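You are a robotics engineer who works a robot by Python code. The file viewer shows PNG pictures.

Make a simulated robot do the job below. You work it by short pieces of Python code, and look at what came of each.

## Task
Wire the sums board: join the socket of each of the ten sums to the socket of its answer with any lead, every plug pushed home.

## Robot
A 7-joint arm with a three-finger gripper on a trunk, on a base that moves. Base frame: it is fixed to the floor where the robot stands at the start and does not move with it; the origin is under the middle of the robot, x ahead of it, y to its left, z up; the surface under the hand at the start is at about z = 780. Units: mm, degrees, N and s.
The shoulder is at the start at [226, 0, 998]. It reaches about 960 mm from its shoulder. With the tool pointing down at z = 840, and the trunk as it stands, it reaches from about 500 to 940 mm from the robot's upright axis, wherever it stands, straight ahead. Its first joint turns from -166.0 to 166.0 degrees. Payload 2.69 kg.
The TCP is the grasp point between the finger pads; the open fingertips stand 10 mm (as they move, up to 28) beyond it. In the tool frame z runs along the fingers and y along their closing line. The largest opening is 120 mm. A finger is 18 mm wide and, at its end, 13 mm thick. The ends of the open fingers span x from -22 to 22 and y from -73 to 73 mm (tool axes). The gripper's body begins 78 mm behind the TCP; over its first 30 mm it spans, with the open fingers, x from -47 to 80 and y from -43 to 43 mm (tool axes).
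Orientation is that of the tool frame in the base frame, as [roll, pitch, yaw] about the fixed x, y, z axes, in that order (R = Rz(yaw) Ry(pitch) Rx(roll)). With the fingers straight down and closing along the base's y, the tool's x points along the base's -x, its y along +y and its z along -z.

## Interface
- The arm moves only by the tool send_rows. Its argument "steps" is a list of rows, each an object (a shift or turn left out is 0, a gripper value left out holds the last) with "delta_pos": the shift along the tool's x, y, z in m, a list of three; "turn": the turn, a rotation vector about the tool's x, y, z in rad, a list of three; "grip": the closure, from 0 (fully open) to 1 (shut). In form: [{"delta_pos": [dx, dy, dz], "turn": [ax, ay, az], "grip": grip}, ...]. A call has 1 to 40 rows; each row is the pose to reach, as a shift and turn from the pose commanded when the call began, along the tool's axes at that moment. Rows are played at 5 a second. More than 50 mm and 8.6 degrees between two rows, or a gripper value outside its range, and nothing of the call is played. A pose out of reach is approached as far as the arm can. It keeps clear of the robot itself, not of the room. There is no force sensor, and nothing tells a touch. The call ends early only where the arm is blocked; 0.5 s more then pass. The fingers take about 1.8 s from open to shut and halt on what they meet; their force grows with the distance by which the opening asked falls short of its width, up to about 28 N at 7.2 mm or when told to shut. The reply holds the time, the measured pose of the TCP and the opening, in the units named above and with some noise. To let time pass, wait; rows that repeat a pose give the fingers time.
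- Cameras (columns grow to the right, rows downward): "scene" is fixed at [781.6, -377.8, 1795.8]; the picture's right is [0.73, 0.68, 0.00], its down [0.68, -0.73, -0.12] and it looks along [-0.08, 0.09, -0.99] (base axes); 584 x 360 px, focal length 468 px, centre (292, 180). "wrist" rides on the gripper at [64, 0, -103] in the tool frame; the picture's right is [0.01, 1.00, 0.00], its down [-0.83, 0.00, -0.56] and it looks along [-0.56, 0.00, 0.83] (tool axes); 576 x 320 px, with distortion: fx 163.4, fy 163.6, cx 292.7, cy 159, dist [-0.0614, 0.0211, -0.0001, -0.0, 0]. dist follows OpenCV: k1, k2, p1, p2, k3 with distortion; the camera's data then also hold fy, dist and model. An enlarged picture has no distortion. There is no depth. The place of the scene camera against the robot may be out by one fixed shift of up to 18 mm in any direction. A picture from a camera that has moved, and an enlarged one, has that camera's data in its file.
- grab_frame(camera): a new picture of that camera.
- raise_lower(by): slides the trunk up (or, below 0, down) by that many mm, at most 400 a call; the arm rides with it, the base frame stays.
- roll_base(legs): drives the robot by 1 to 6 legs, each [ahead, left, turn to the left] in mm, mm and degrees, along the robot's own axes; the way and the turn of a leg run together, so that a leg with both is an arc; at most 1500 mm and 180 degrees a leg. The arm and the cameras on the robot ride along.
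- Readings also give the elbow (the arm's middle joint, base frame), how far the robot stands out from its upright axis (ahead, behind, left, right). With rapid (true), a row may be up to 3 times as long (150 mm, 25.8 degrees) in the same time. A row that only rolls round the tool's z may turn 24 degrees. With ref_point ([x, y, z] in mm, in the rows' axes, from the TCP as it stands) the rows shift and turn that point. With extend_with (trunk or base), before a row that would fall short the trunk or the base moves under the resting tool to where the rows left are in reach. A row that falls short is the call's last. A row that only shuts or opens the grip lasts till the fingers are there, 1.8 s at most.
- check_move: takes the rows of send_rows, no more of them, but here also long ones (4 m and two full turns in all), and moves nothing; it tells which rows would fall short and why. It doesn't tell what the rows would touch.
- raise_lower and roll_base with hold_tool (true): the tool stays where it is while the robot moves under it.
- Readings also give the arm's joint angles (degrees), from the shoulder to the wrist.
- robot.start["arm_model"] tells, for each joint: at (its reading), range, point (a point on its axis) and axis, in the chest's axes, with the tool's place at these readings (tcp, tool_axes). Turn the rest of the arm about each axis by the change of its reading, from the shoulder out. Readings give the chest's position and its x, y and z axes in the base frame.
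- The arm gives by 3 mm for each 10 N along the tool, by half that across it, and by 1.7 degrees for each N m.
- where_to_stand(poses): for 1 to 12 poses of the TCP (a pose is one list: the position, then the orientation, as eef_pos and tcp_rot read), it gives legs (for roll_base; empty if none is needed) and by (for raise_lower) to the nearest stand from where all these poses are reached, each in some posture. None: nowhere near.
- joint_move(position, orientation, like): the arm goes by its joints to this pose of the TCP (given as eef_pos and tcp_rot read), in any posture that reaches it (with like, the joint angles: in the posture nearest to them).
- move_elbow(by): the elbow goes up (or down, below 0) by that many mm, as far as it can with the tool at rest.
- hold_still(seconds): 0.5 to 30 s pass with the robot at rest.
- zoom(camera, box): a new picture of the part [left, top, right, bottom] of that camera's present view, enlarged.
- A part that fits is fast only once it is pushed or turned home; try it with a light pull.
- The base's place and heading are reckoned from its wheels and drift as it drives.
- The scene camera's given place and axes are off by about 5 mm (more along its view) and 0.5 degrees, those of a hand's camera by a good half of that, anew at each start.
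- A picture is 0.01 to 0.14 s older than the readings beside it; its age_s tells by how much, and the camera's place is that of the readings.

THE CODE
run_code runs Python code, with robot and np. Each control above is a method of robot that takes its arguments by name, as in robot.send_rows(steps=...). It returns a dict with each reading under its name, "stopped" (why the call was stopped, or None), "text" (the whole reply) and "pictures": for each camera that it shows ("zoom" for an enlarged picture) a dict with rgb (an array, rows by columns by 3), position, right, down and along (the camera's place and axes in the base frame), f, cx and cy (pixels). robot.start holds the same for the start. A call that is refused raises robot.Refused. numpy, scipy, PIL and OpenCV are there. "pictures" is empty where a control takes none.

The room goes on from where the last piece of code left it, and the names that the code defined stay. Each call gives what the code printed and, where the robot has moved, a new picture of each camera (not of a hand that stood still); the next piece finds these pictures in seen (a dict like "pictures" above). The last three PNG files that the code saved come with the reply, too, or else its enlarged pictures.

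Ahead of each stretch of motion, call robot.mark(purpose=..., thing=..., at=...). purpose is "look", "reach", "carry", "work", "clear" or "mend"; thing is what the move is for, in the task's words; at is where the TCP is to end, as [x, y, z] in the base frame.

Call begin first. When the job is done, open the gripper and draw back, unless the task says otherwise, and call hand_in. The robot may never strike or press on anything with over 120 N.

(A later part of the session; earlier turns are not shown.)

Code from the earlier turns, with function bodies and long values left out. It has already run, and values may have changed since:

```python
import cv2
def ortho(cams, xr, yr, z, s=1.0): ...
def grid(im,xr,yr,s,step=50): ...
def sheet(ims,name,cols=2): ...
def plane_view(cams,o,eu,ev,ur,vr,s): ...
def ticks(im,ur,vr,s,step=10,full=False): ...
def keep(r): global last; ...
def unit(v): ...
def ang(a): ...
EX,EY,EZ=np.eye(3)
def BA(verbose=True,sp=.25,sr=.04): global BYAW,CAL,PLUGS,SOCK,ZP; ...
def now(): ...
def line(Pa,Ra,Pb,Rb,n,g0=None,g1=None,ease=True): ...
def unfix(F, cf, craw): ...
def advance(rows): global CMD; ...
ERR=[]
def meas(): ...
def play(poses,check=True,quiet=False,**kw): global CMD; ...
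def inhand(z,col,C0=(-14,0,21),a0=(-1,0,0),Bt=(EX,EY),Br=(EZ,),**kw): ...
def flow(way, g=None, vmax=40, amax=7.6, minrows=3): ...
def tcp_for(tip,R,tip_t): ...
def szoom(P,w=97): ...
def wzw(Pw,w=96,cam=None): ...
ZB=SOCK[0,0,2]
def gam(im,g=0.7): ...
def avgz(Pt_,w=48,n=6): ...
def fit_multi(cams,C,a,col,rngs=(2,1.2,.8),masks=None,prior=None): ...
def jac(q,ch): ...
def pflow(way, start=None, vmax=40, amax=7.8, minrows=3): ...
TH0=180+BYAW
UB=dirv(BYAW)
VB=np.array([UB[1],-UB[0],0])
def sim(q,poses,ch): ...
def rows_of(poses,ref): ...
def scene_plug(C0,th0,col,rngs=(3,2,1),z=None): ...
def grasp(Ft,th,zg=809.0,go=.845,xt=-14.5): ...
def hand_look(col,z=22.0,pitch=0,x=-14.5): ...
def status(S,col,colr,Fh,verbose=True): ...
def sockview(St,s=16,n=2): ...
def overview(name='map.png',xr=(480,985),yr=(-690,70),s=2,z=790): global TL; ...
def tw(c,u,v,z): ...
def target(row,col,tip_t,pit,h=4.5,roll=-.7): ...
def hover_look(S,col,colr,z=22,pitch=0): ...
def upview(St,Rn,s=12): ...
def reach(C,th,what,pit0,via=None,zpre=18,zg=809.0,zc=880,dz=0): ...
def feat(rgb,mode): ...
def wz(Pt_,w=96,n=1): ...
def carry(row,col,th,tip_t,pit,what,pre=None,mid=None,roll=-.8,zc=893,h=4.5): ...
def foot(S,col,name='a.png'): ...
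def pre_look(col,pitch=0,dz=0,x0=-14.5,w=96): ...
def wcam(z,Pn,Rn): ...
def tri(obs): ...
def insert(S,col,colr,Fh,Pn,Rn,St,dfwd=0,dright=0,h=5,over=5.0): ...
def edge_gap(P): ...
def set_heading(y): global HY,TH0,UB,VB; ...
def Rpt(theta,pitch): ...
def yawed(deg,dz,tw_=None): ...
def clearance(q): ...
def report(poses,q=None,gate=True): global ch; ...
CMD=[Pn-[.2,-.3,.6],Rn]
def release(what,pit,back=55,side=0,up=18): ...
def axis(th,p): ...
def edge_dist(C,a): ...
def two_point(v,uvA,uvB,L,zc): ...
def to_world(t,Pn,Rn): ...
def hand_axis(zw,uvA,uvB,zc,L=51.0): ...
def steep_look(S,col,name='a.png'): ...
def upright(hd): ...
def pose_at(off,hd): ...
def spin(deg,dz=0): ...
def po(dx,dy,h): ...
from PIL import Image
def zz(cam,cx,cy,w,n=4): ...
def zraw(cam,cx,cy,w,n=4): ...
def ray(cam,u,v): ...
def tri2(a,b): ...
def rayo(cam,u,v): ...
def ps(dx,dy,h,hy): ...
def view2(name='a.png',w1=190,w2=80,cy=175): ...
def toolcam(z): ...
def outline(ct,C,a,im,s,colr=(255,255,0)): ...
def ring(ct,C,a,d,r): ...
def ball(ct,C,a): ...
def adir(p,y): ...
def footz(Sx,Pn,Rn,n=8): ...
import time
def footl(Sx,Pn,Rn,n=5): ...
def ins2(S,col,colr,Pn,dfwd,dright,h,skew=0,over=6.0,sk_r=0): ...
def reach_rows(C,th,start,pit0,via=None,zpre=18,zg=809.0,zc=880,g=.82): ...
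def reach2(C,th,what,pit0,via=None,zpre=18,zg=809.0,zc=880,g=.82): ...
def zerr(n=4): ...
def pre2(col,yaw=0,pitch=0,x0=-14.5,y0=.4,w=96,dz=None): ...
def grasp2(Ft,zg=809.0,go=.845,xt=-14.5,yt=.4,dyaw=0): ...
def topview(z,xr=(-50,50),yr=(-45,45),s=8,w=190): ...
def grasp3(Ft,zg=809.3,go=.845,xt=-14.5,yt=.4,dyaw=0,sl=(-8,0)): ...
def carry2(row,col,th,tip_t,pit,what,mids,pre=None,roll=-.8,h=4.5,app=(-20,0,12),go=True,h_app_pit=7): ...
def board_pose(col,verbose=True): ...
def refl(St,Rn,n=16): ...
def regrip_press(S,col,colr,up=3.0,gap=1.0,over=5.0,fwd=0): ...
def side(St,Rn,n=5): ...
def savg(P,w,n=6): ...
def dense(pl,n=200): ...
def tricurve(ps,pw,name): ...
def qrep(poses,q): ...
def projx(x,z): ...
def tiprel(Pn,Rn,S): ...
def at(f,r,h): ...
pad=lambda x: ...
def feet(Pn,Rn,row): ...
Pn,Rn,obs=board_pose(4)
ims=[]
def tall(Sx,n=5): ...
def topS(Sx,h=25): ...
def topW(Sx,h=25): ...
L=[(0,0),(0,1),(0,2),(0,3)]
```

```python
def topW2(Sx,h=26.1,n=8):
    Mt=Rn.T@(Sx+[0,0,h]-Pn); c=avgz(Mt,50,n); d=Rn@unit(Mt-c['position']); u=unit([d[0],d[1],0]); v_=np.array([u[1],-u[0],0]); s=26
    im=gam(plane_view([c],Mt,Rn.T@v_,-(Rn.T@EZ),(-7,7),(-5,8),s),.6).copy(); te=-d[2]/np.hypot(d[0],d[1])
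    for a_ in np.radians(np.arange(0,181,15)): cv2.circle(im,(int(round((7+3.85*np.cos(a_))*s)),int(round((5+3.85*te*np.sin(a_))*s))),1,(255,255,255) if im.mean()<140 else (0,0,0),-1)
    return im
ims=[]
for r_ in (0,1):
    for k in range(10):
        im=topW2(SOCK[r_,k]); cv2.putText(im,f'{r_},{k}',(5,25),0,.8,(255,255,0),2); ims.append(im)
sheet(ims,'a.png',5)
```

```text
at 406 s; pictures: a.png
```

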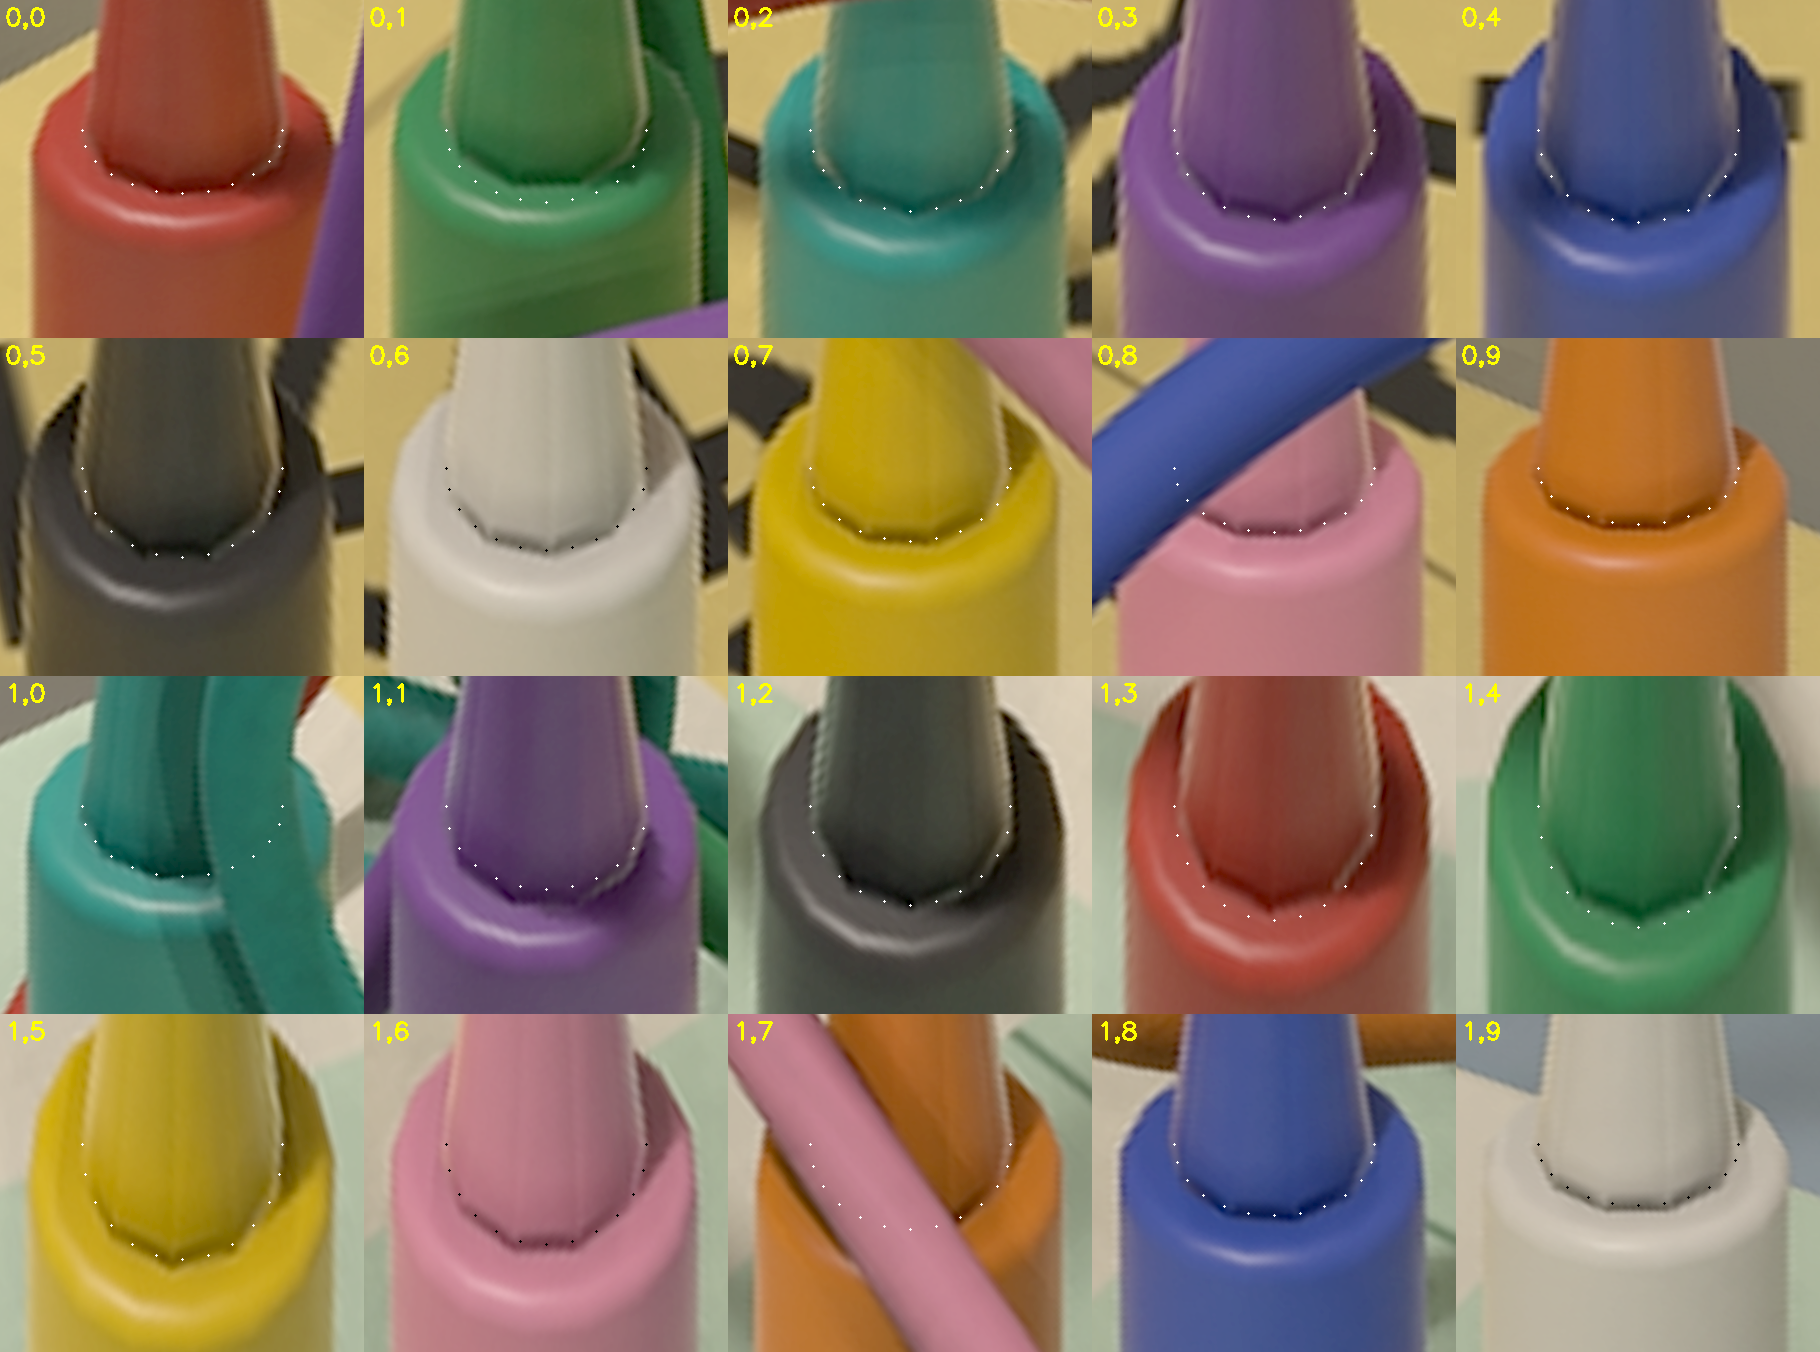

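```python
def topS2(Sx,h=25.5):
    c=savg(Sx+[0,0,h],60,10); s=24; xr=(Sx[0]-8,Sx[0]+8); yr=(Sx[1]-8,Sx[1]+8)
    im=gam(ortho([c],xr,yr,Sx[2]+h,s),.7).copy()[:384,:384]; im=np.ascontiguousarray(im); cx,cy=8*s,8*s
    for r_ in (5.9,):
        for a_ in np.radians(np.arange(0,360,10)): cv2.circle(im,(int(round(cx+r_*s*np.cos(a_))),int(round(cy+r_*s*np.sin(a_)))),1,(255,255,255),-1)
    return im
ims=[]
for k in [(0,0),(0,1),(0,2),(0,3),(0,4),(1,0),(1,1),(1,2),(1,3),(1,4)]:
    im=topS2(SOCK[k]); cv2.putText(im,str(k),(5,25),0,.8,(255,255,0),2); ims.append(im)
sheet(ims,'a.png',5)
Sx=SOCK[0,1]
print([ (np.round([(e[0]-Sx)@UB,(e[0]-Sx)@VB,(e[0]-Sx)[2]],1),np.round(e[1][2],1)) for e in ERR if abs((e[0]-Sx)@VB)<8 and -30<(e[0]-Sx)@UB<0])
```

```text
[(array([-12.8,  -4.8,  62.4]), np.float64(0.3)), (array([-13. ,   1.9,  61.4]), np.float64(0.7)), (array([-12.6,   2.3,  44.9]), np.float64(2.1)), (array([-5.2,  4. , 99.1]), np.float64(-0.1)), (array([-12.5,   4.8,  57.1]), np.float64(0.0)), (array([-15.3,   2.8,  55.4]), np.float64(0.1)), (array([-14.8,   2.5,  46.9]), np.float64(-0.0)), (array([-14.8,   2.5,  31.7]), np.float64(6.4)), (array([-14.8,   2.5,  43.4]), np.float64(0.5)), (array([-14.8,   2.5,  45.9]), np.float64(-0.1)), (array([-14.8,   2.5,  36.5]), np.float64(5.3)), (array([-14.8,   2.5,  43.3]), np.float64(-1.6)), (array([-14.8,   2.5,  33.7]), np.float64(7.5)), (array([-14.8,   2.5,  42.1]), np.float64(-1.2))]
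at 406 s; pictures: a.png
```

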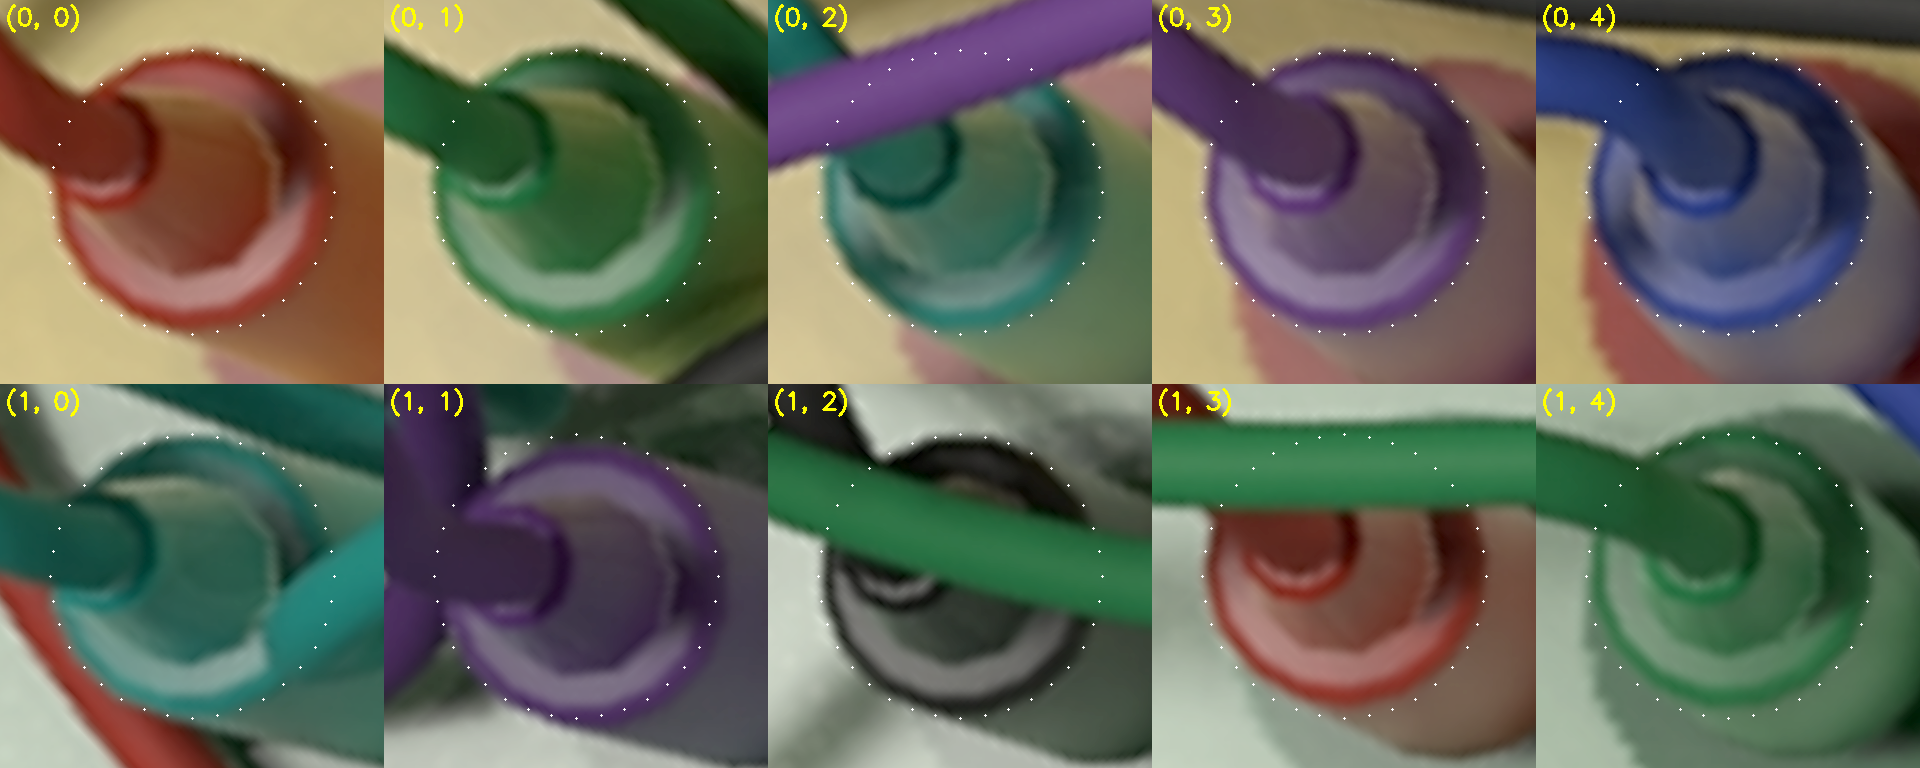

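```python
S=SOCK[0,1]; pg=62; Rg=Rpt(TH0,pg); gp=np.array([-6,.3,24.]); Pg=S+[0,0,23.5]-Rg@gp; print(Pg)
for nm,v in dict(lowR=(-22,12,27.3),upR=(22,12,27.3),left=(-9,-12,27.3),cam=(80,0,-90),cam2=(90,0,-115),body=(80,43,-78),palm=(-47,0,-78)).items():
    p=Pg+Rg@np.array(v,float); print(nm,np.round([(p-S)@UB,(p-S)@VB,(p-S)[2]],1),'x',p[0].round())
Pa,Ra=CMD[0].copy(),CMD[1].copy()
Ppre=Pg+[0,0,24]-UB*5
way=[(np.array([825,-175,975.]),TH0,52,.55),(Pg+[0,0,92]-UB*22+VB*8,TH0,pg,.8),(Pg+[0,0,55]-UB*11,TH0,pg,.82),(Ppre,TH0,pg,.82)]
out=pflow(way,(Pa,Ra,TH0,38,0.0)); report(out,gate=False)
print(np.round([[(p+R@[-22,0,27]-S)@UB,(p+R@[-22,0,27]-S)@VB,(p+R@[-22,0,27]-S)[2],g*100] for p,R,g in out]).T)
print(robot.check_move(steps=rows_of(out+[(Pg-[0,0,9],Rg,.82)],CMD))['text'])
z=robot.zoom(camera='wrist',box=[125,35,245,102])['pictures']['zoom']; Image.fromarray(gam(cv2.resize(np.array(z['rgb']),(1440,800),interpolation=cv2.INTER_CUBIC),.7)).save('a.png')
cs=savg(S+[-15,0,20],90); xr=(S[0]-75,S[0]+45); yr=(S[1]-55,S[1]+55)
Image.fromarray(grid(gam(ortho([cs],xr,yr,ZB,8),.8),xr,yr,8)).save('map.png')
```

```text
[916.16 -97.4  868.08]
lowR [-12.6  11.7  13.1] x 909.0
upR [26.3 11.7 33.7] x 948.0
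left [ -1.1 -12.3  19.2] x 922.0
cam [ 22.4  -0.3 164.5] x 944.0
cam2 [ 19.5  -0.3 191.3] x 942.0
body [ 28.   42.7 153.9] x 948.0
palm [-84.1  -0.3  94.3] x 838.0
rows 10 end q [-56.  93.  77.  91. -79. -79. 148.] elbow [ 496.   86. 1017.] elbow z 1017.0 1055.0 margins [102.  25.  70.   9.  80.  31.  24.] min|q6| 79.0 clear 238
[[-161. -140. -118.  -97.  -76.  -56.  -34.  -25.  -19.  -18.]
 [ 163.  139.  113.   87.   60.   32.    8.   -0.   -0.   -0.]
 [  99.  109.  117.  120.  119.  115.  105.   72.   48.   37.]
 [   9.   26.   40.   53.   64.   73.   80.   82.   82.   82.]]
every row is in reach
at 406 s; pictures: scene, wrist, a.png, map.png
```

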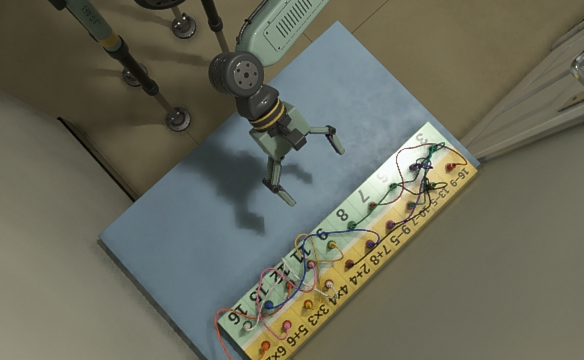

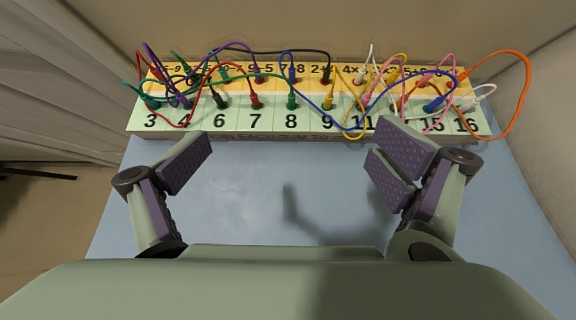

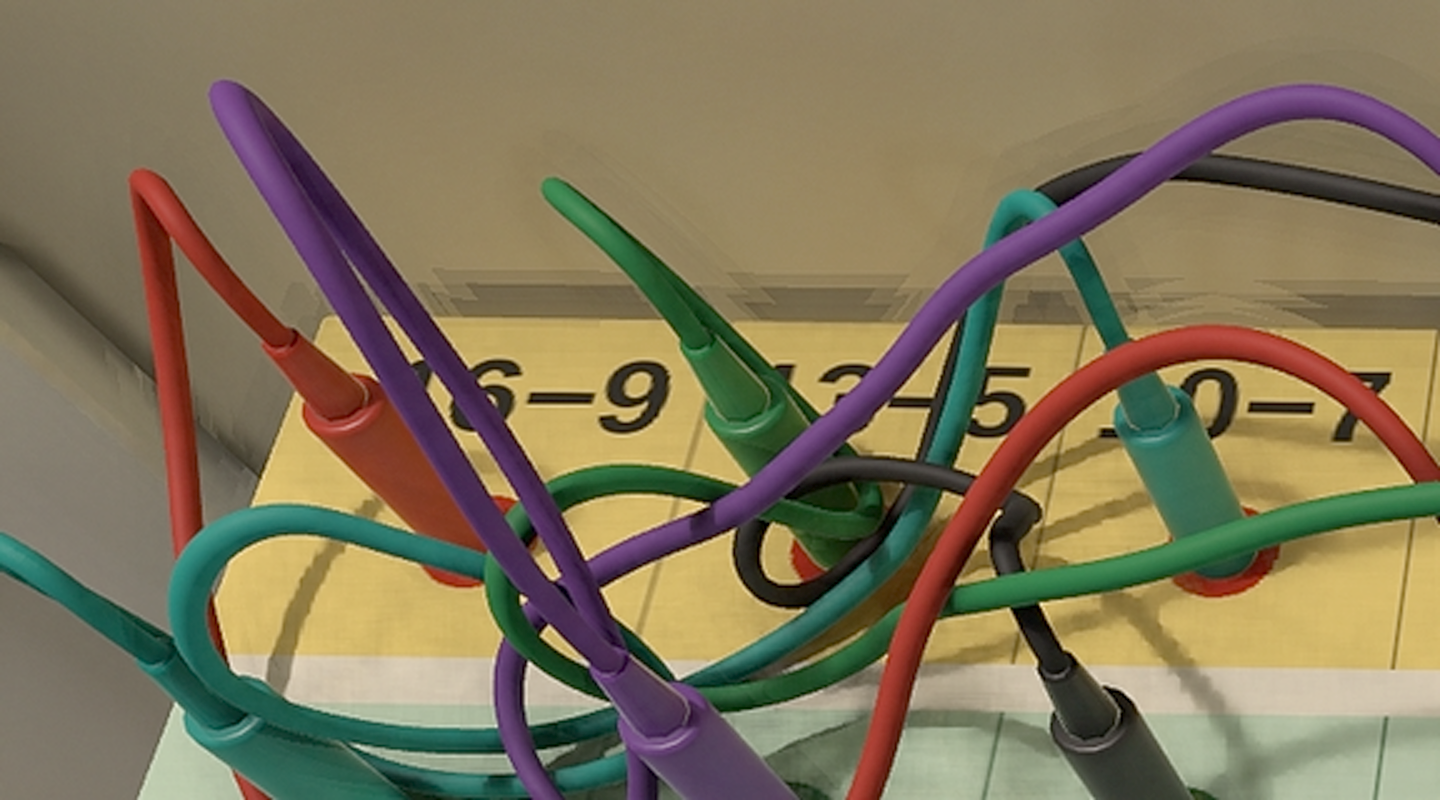

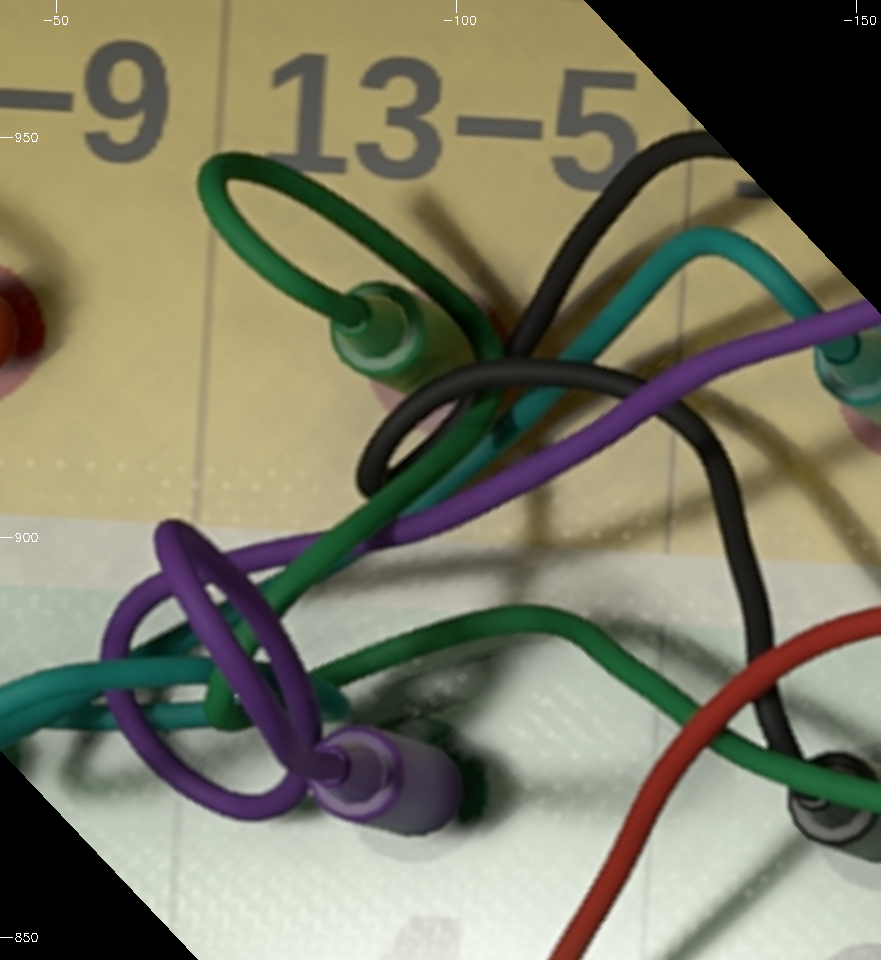

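```python
robot.mark(purpose='mend',thing='green plug in 13-5, standing 0.6 mm proud: reach to its top',at=Pg.tolist())
play(out); time.sleep(.7)
Pn,Rn,obs=board_pose(1); print('grip point in tool',Rn.T@(S+[0,0,23.5]-Pn),'offset to final',[(Pg-Pn)@v for v in (UB,VB,EZ)])
c=avgz(Rn.T@(S+[0,0,23.5]-Pn),120,4); Image.fromarray(gam(np.array(c['rgb']),.6)).resize((1152,640),Image.LANCZOS).save('a.png')
```

```text
t 408.0 cmd [911.17 -97.1  892.08] err [ 0.36 -0.23 -0.02] rot err [-0.03 -0.08  0.03] w 21.8 q [-55.6, 94.2, 77.1, 90.4, -79.6, -79.0, 148.0] elbow [494.1, 85.9, 1017.8]
discs [(0, 0), (0, 3), (0, 4), (1, 3), (1, 4), (1, 5)] res [0.04 0.04 0.05 0.05 0.02 0.03] tcp-cmd [-0.07 -0.31 -0.13] sd [0.18 0.16 0.12] rot-cmd [-0.05 -0.06 -0.02]
grip point in tool [-12.79  -0.06  47.44] offset to final [np.float64(5.055462444076973), np.float64(-0.3162387178810219), np.float64(-23.870078972882084)]
at 408 s; pictures: scene, wrist, a.png
```

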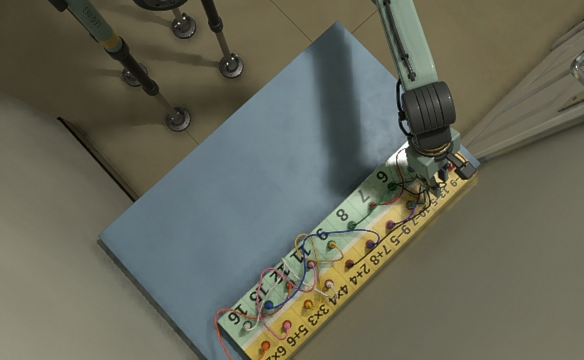

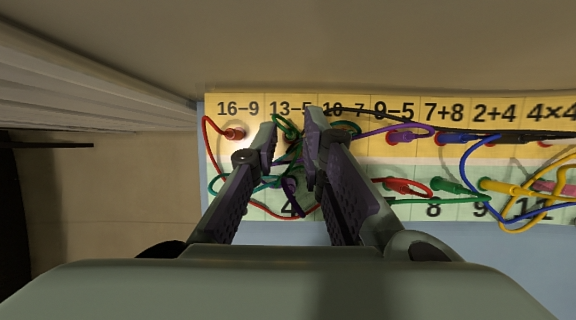

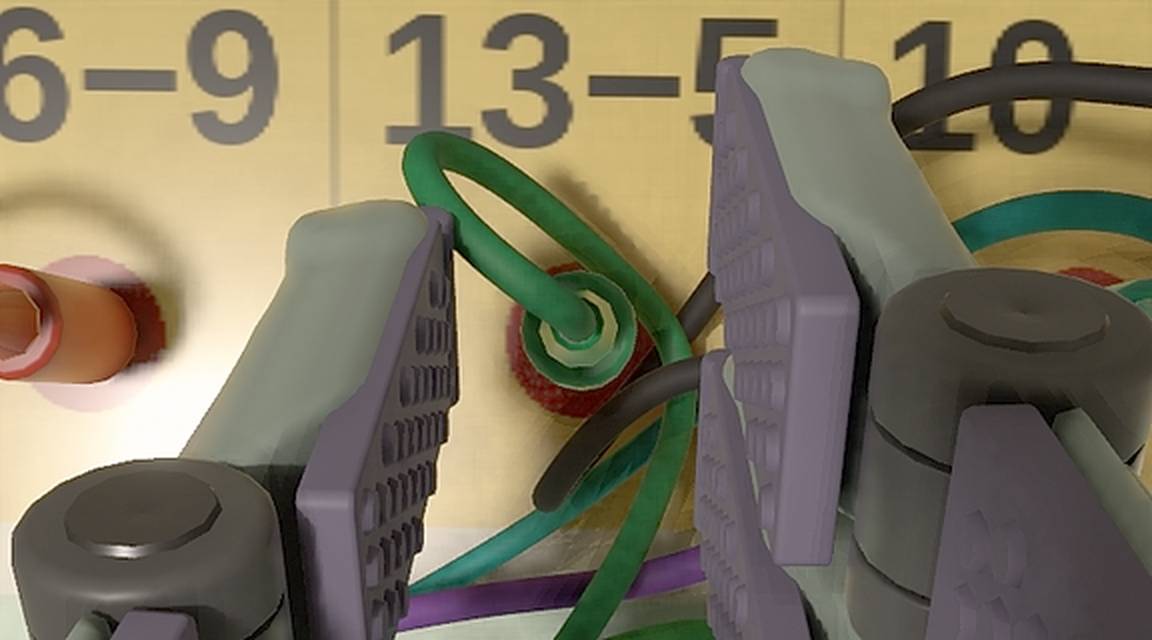

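```python
Ra=CMD[1].copy(); P1=CMD[0]+(Pg-Pn)
robot.mark(purpose='mend',thing='green plug in 13-5: grip its top and press it fully home',at=(P1-[0,0,.6]).tolist())
rows=line(CMD[0],Ra,P1,Ra,4,.82,.83)+[(P1,Ra,1)]
play(rows); time.sleep(.3)
def st(tag):
    global Pn,Rn
    Pn,Rn,obs=board_pose(1,verbose=False); print(tag,'tcp rel',np.round([(Pn-S)@v for v in (UB,VB,EZ)],2),'tcp-cmd',np.round([(Pn-CMD[0])@v for v in (UB,VB,EZ)],2),'n',len(obs),'w',last['width'])
    c=avgz(np.array([-6,0,21.]),60,4); return gam(np.array(c['rgb']),.6)
ims=[st('gripped')]; Pgrip=Pn.copy(); bias=Pn-CMD[0]
assert 10.5<last['width']<13.2
play(line(P1,Ra,P1+UB*2.2-[0,0,10],Ra,4,1,1),quiet=True); time.sleep(.3)
ims.append(st('pressed'))
Pp=Pn-bias+[0,0,2.3]-UB*.5; Pp[:2]=(P1-UB*.5)[:2]
play(line(CMD[0],Ra,Pp,Ra,3,1,1),quiet=True); time.sleep(.2)
ims.append(st('pulled')); sheet(ims,'a.png',3)
```

```text
t 409.8 cmd [916.23 -97.09 868.21] err [-1.35 -1.17  0.54] rot err [-0.2  -0.13 -0.01] w 12.0 q [-55.4, 92.1, 78.5, 90.6, -77.5, -77.5, 147.8] elbow [495.9, 88.5, 1003.4]
gripped tcp rel [-7.26 -0.17 47.59] tcp-cmd [-1.34  0.45 -0.05] n 6 w 12.0
pressed tcp rel [-6.24 -0.4  46.86] tcp-cmd [-2.53  0.22  9.22] n 5 w 12.0
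pulled tcp rel [-6.01 -0.25 47.09] tcp-cmd [ 0.4   0.37 -2.12] n 7 w 12.0
at 412 s; pictures: scene, wrist, a.png
```

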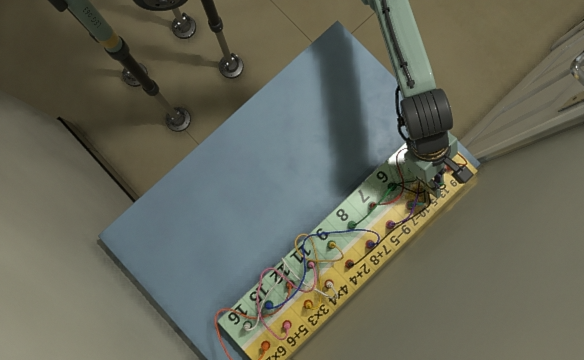

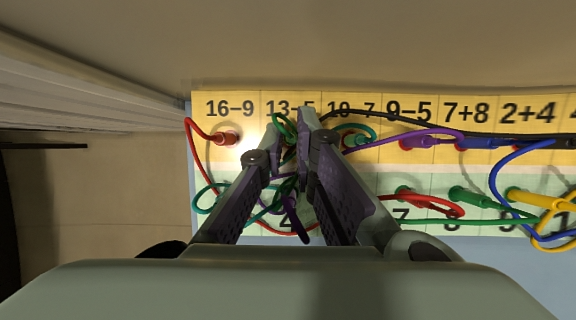

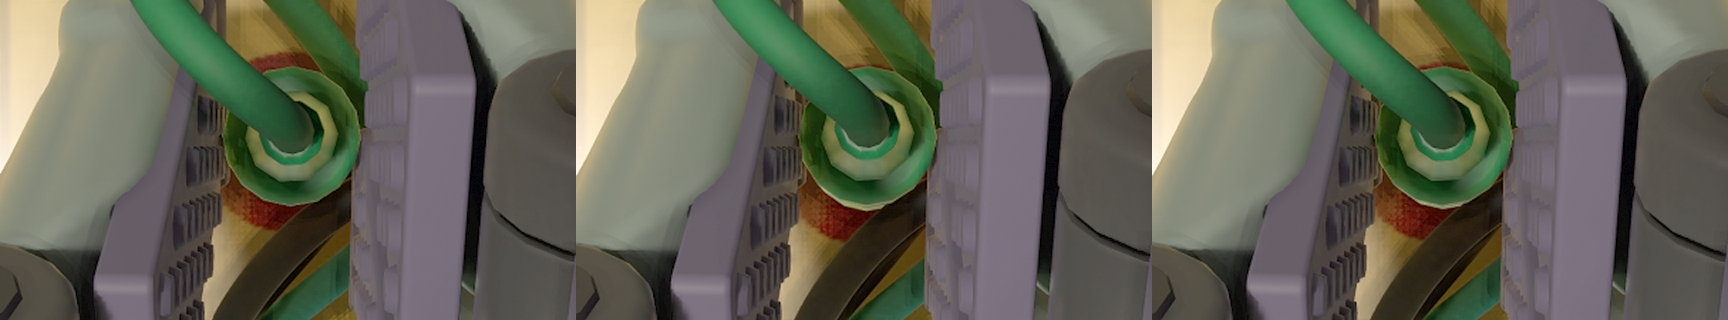

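```python
Pa,Ra=CMD[0].copy(),CMD[1].copy(); P0=Pa-[0,0,2.0]; P2=np.array([765,-200,960.])
rows=[(P0,Ra,.82)]+pflow([(P0+[0,0,24]-UB*5,TH0,pg,.82),(P0+[0,0,58]-UB*13,TH0,pg,.82),(P0+[0,0,96]-UB*32+VB*10,TH0,pg-2,.76),(P2,TH0,42,.15)],(P0,Ra,TH0,pg,.82))
rows[-1]=(rows[-1][0],rows[-1][1],0.0); report(rows)
print(np.round([[(p+R@[-22,0,27]-S)@UB,(p+R@[-22,0,27]-S)@VB,(p+R@[-22,0,27]-S)[2],g*100] for p,R,g in rows]).T)
robot.mark(purpose='clear',thing='green plug in 13-5 and the wired board',at=P2.tolist())
play(rows); time.sleep(1.0)
Pn,Rn,obs=board_pose(3)
ims=[]
for r_ in (0,1):
    for k in range(10):
        im=topW2(SOCK[r_,k]); cv2.putText(im,f'{r_},{k}',(5,25),0,.8,(255,255,0),2); ims.append(im)
sheet(ims,'a.png',5)
overview(xr=(700,985),yr=(-680,30),s=2.6,z=830)
```

```text
rows 9 end q [-67.  96.  68. 133. -67. -80. 115.] elbow [ 433.  125. 1034.] elbow z 1001.0 1047.0 margins [97. 25. 69. 14. 81. 31. 24.] min|q6| 78.0 clear 224
[[ -13.  -18.  -27.  -41.  -69.  -96. -121. -138. -145.]
 [  -1.   -1.   -1.    7.   30.   56.   83.  103.  111.]
 [  13.   34.   72.  107.  108.  108.  106.  105.  105.]
 [  82.   82.   82.   77.   64.   48.   32.   20.    0.]]
t 413.8 cmd [ 765. -200.  960.] err [-0.04 -1.51  0.67] rot err [ 0.1  -0.21  0.1 ] w 119.8 q [-67.1, 96.0, 68.6, 133.4, -65.6, -80.2, 114.7] elbow [432.3, 124.2, 1036.4]
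discs [(0, 0), (0, 2), (0, 5), (0, 6), (0, 7), (0, 8), (1, 1), (1, 2), (1, 3), (1, 4), (1, 5), (1, 7), (1, 8)] res [0.04 0.03 0.12 0.06 0.14 0.03 0.03 0.01 0.05 0.06 0.11 0.07 0.09] tcp-cmd [ 0.29 -0.4   0.42] sd [0.2  0.13 0.15] rot-cmd [ 0.04 -0.2   0.14]
at 414 s; pictures: scene, wrist, a.png, map.png
```

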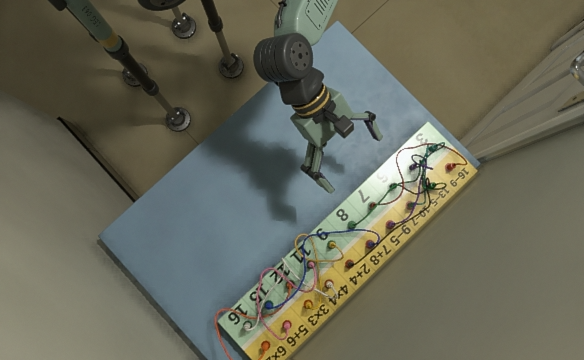

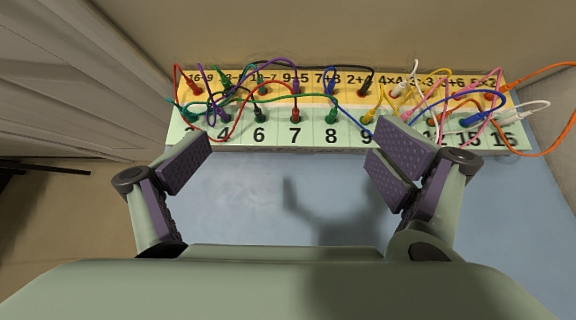

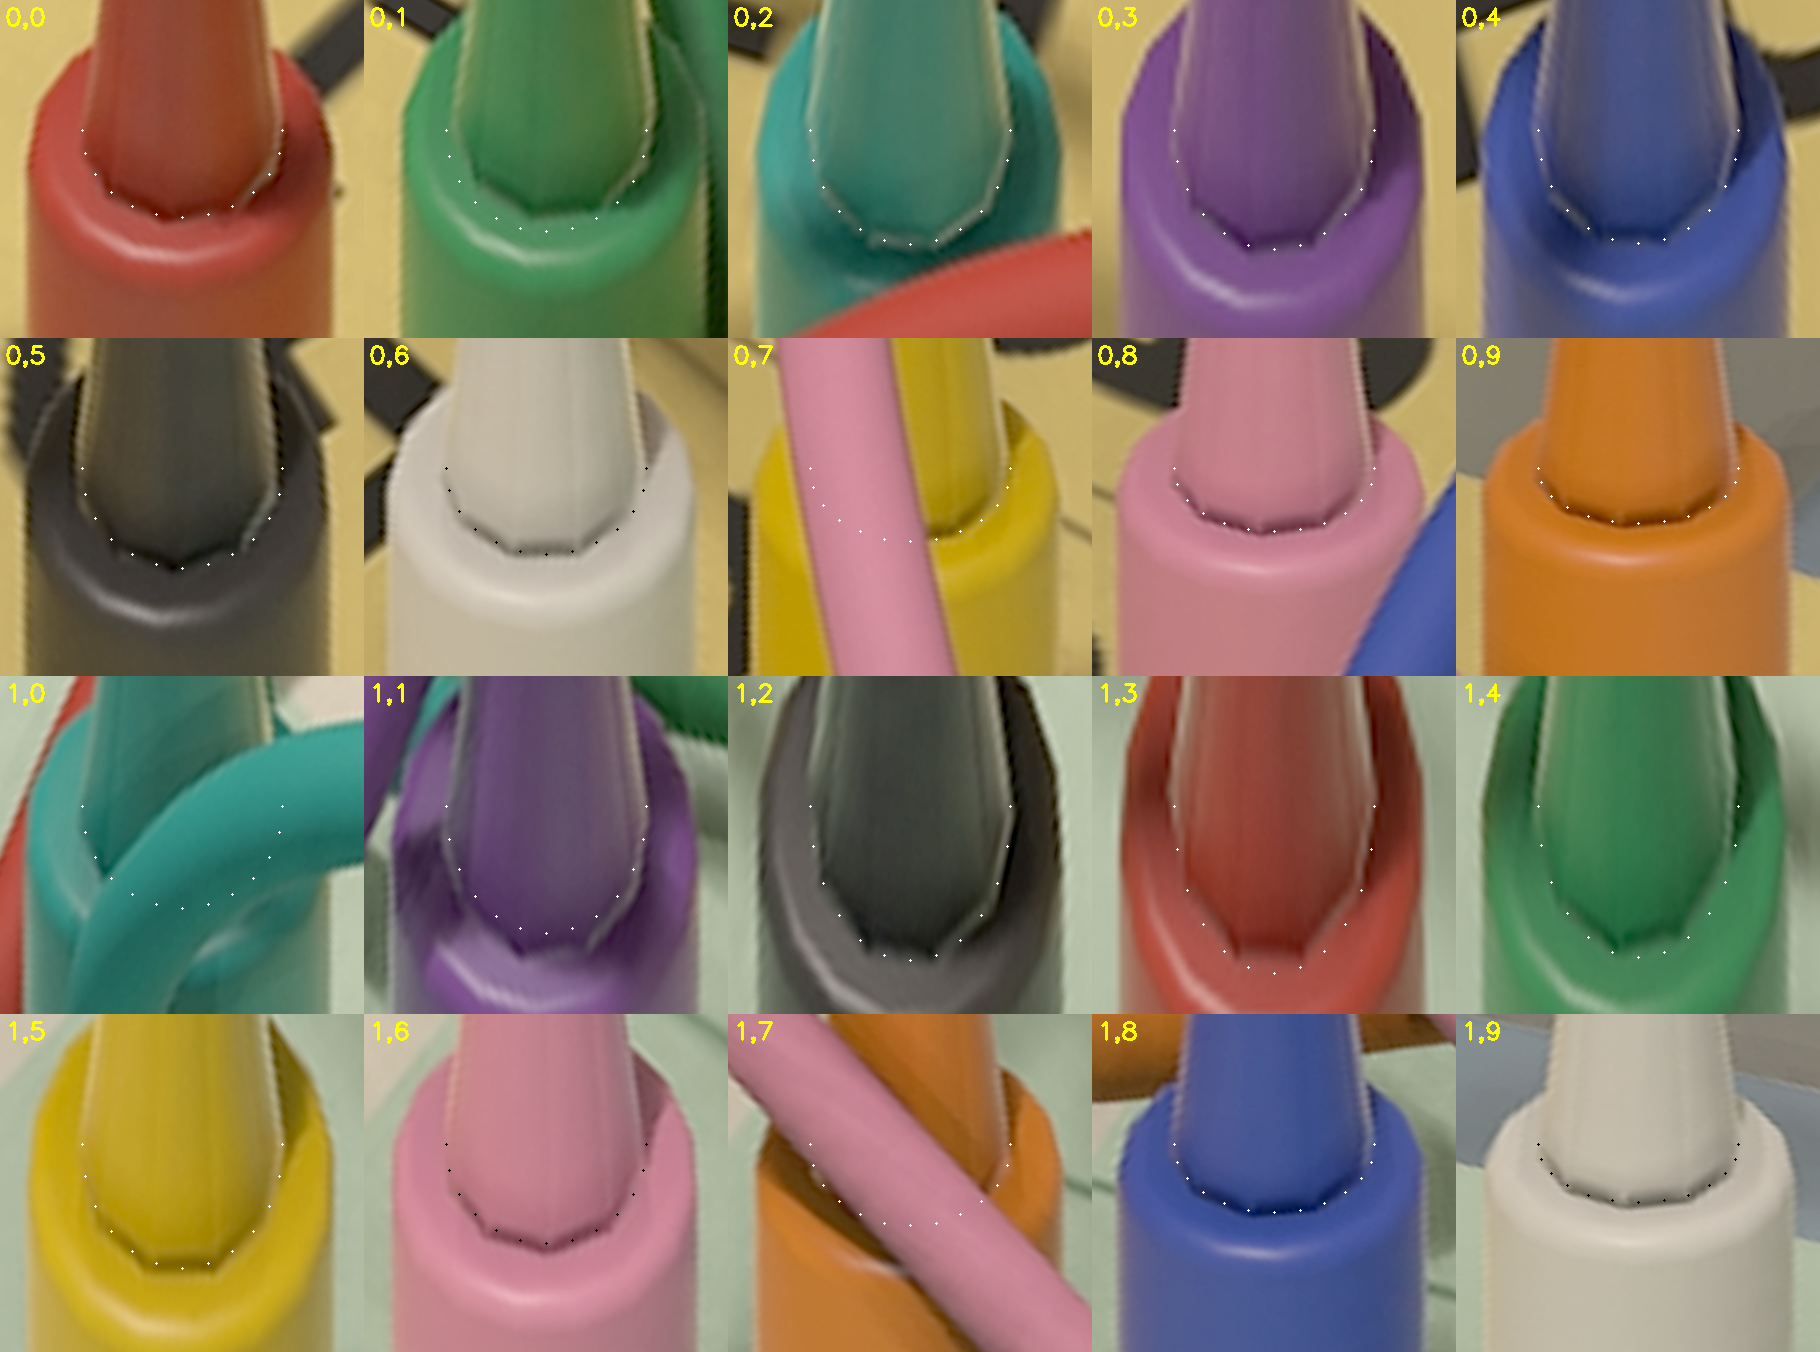

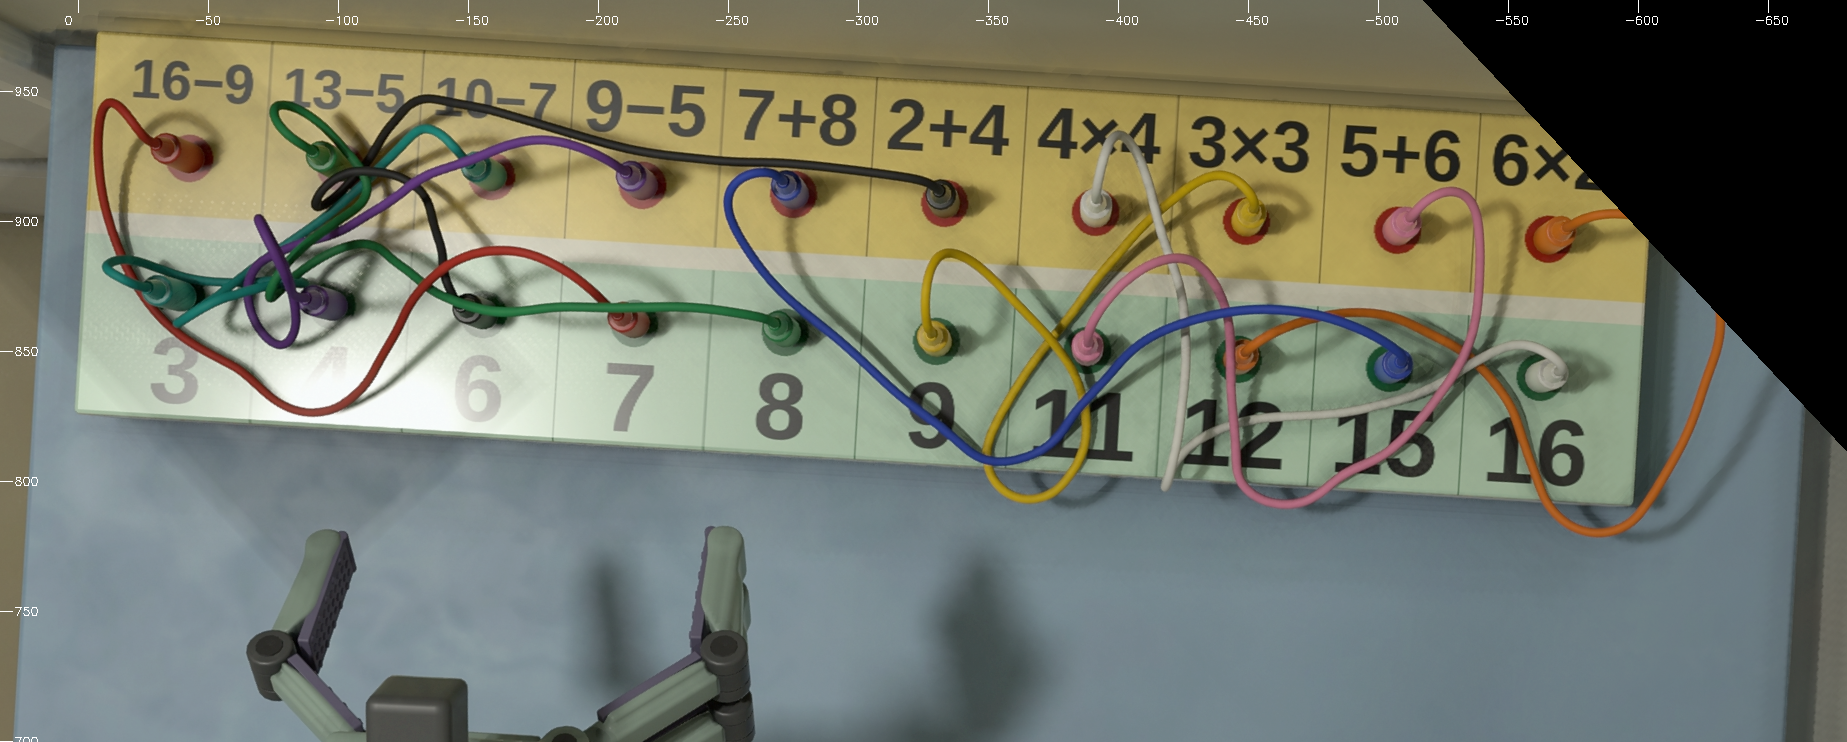

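```python
ims=[]
for k in [(0,0),(0,1),(0,2),(0,3),(1,3)]:
    im=topS2(SOCK[k]); cv2.putText(im,str(k),(5,25),0,.8,(255,255,0),2); ims.append(im)
sheet(ims,'a.png',5)
sheet([tall(SOCK[k],8) for k in [(0,0),(0,1),(0,2),(0,3)]]+[cv2.resize(footl(SOCK[0,1],Pn,Rn,8),(480,456))],'b.png',5)
for k in [(0,1),(1,3)]:
    Mt=Rn.T@(SOCK[k]+[0,0,26]-Pn); c=avgz(Mt,50,1); d=Rn@unit(Mt-c['position']); print(k,'el',np.degrees(np.arcsin(-d[2])).round(1),'az',round(ang(d),1))
```

```text
(0, 1) el 45.4 az 28.1
(1, 3) el 59.1 az -4.8
at 414 s; pictures: a.png
```

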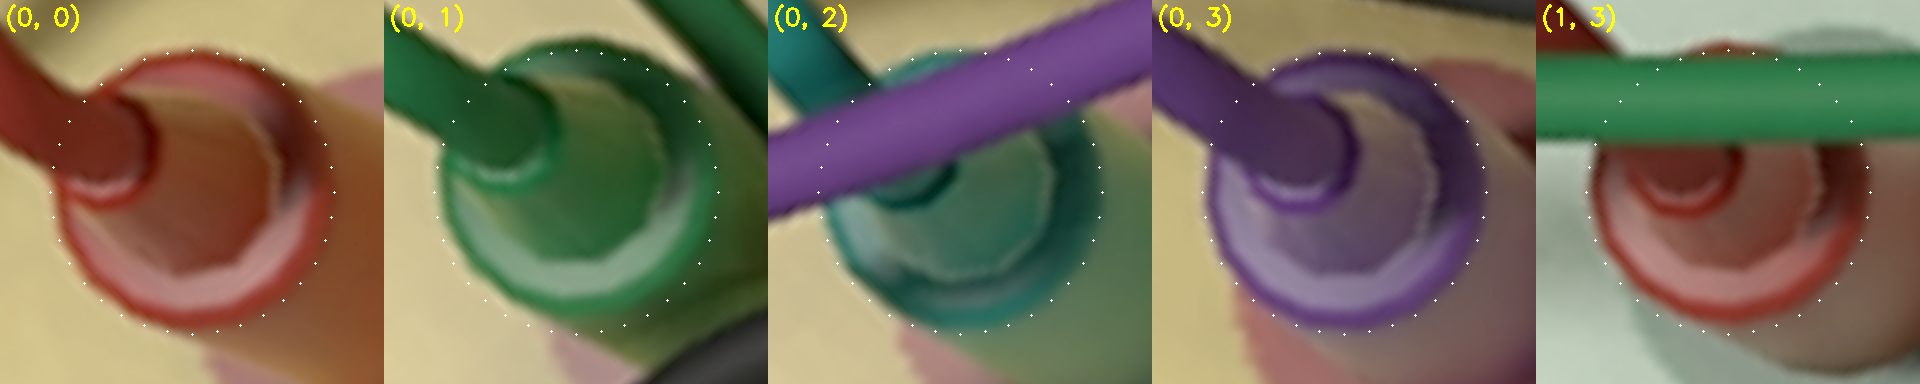

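```python
ims=[]
for r_ in (0,1):
    for k in range(5,10):
        try: im=topS2(SOCK[r_,k])
        except Exception as e: print(r_,k,e); im=np.zeros((384,384,3),np.uint8)
        cv2.putText(im,f'{r_},{k}',(5,25),0,.8,(255,255,0),2); ims.append(im)
sheet(ims,'a.png',5); print(last['width'],meas()[0])
```

```text
119.8 [ 764.96 -201.51  960.67]
at 414 s; pictures: a.png
```

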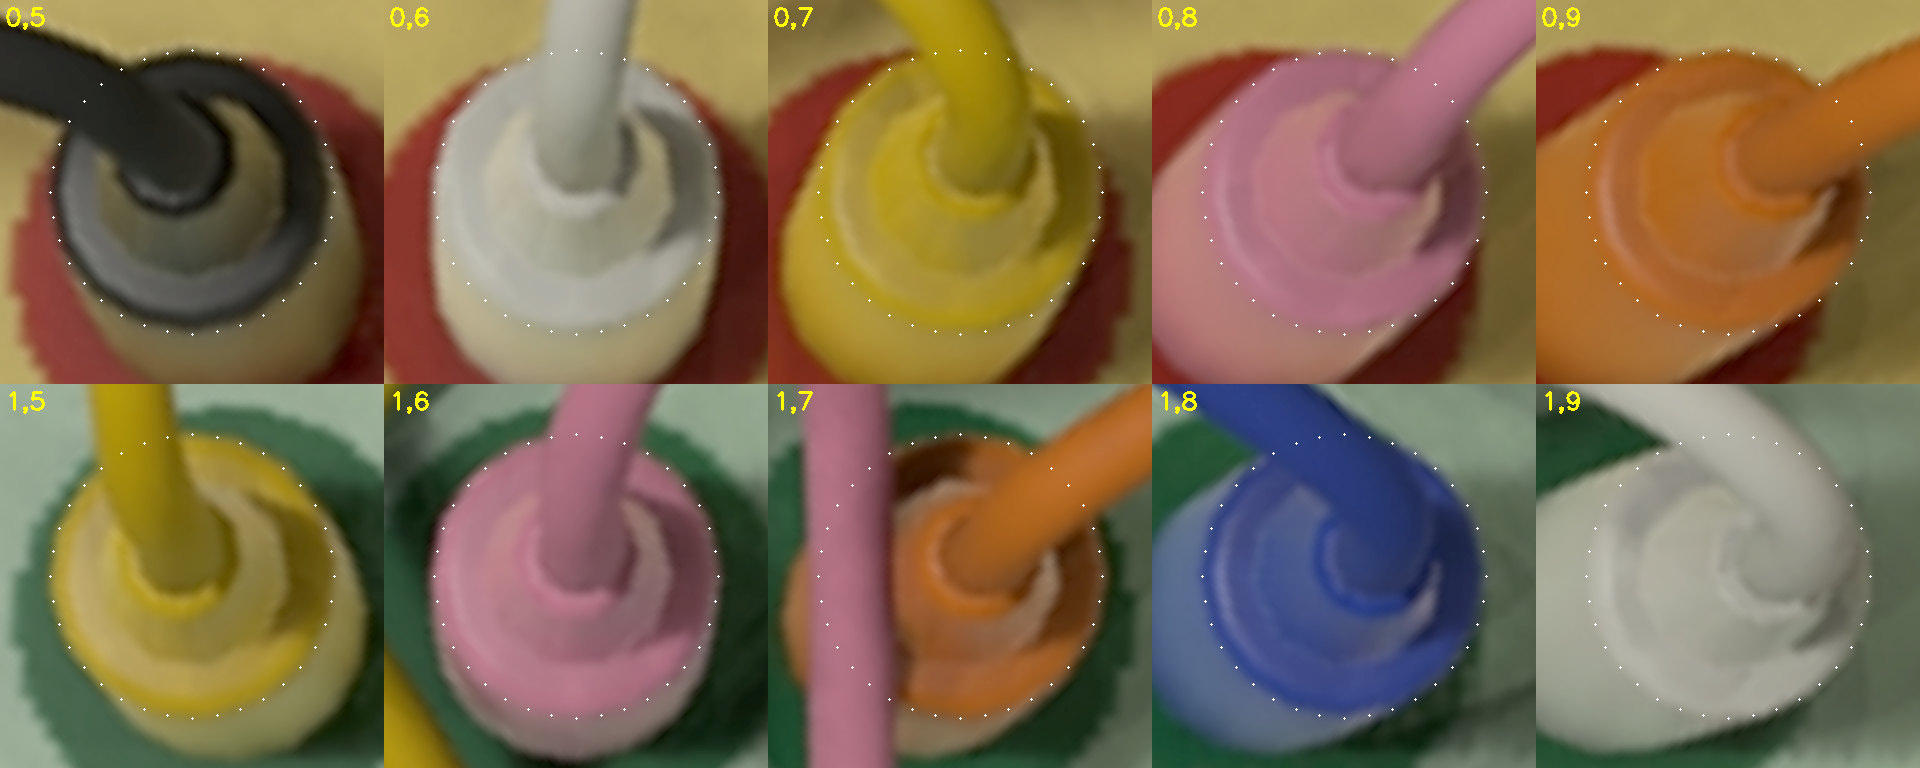

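Request:
hand_in()

```text
Handed in.
```

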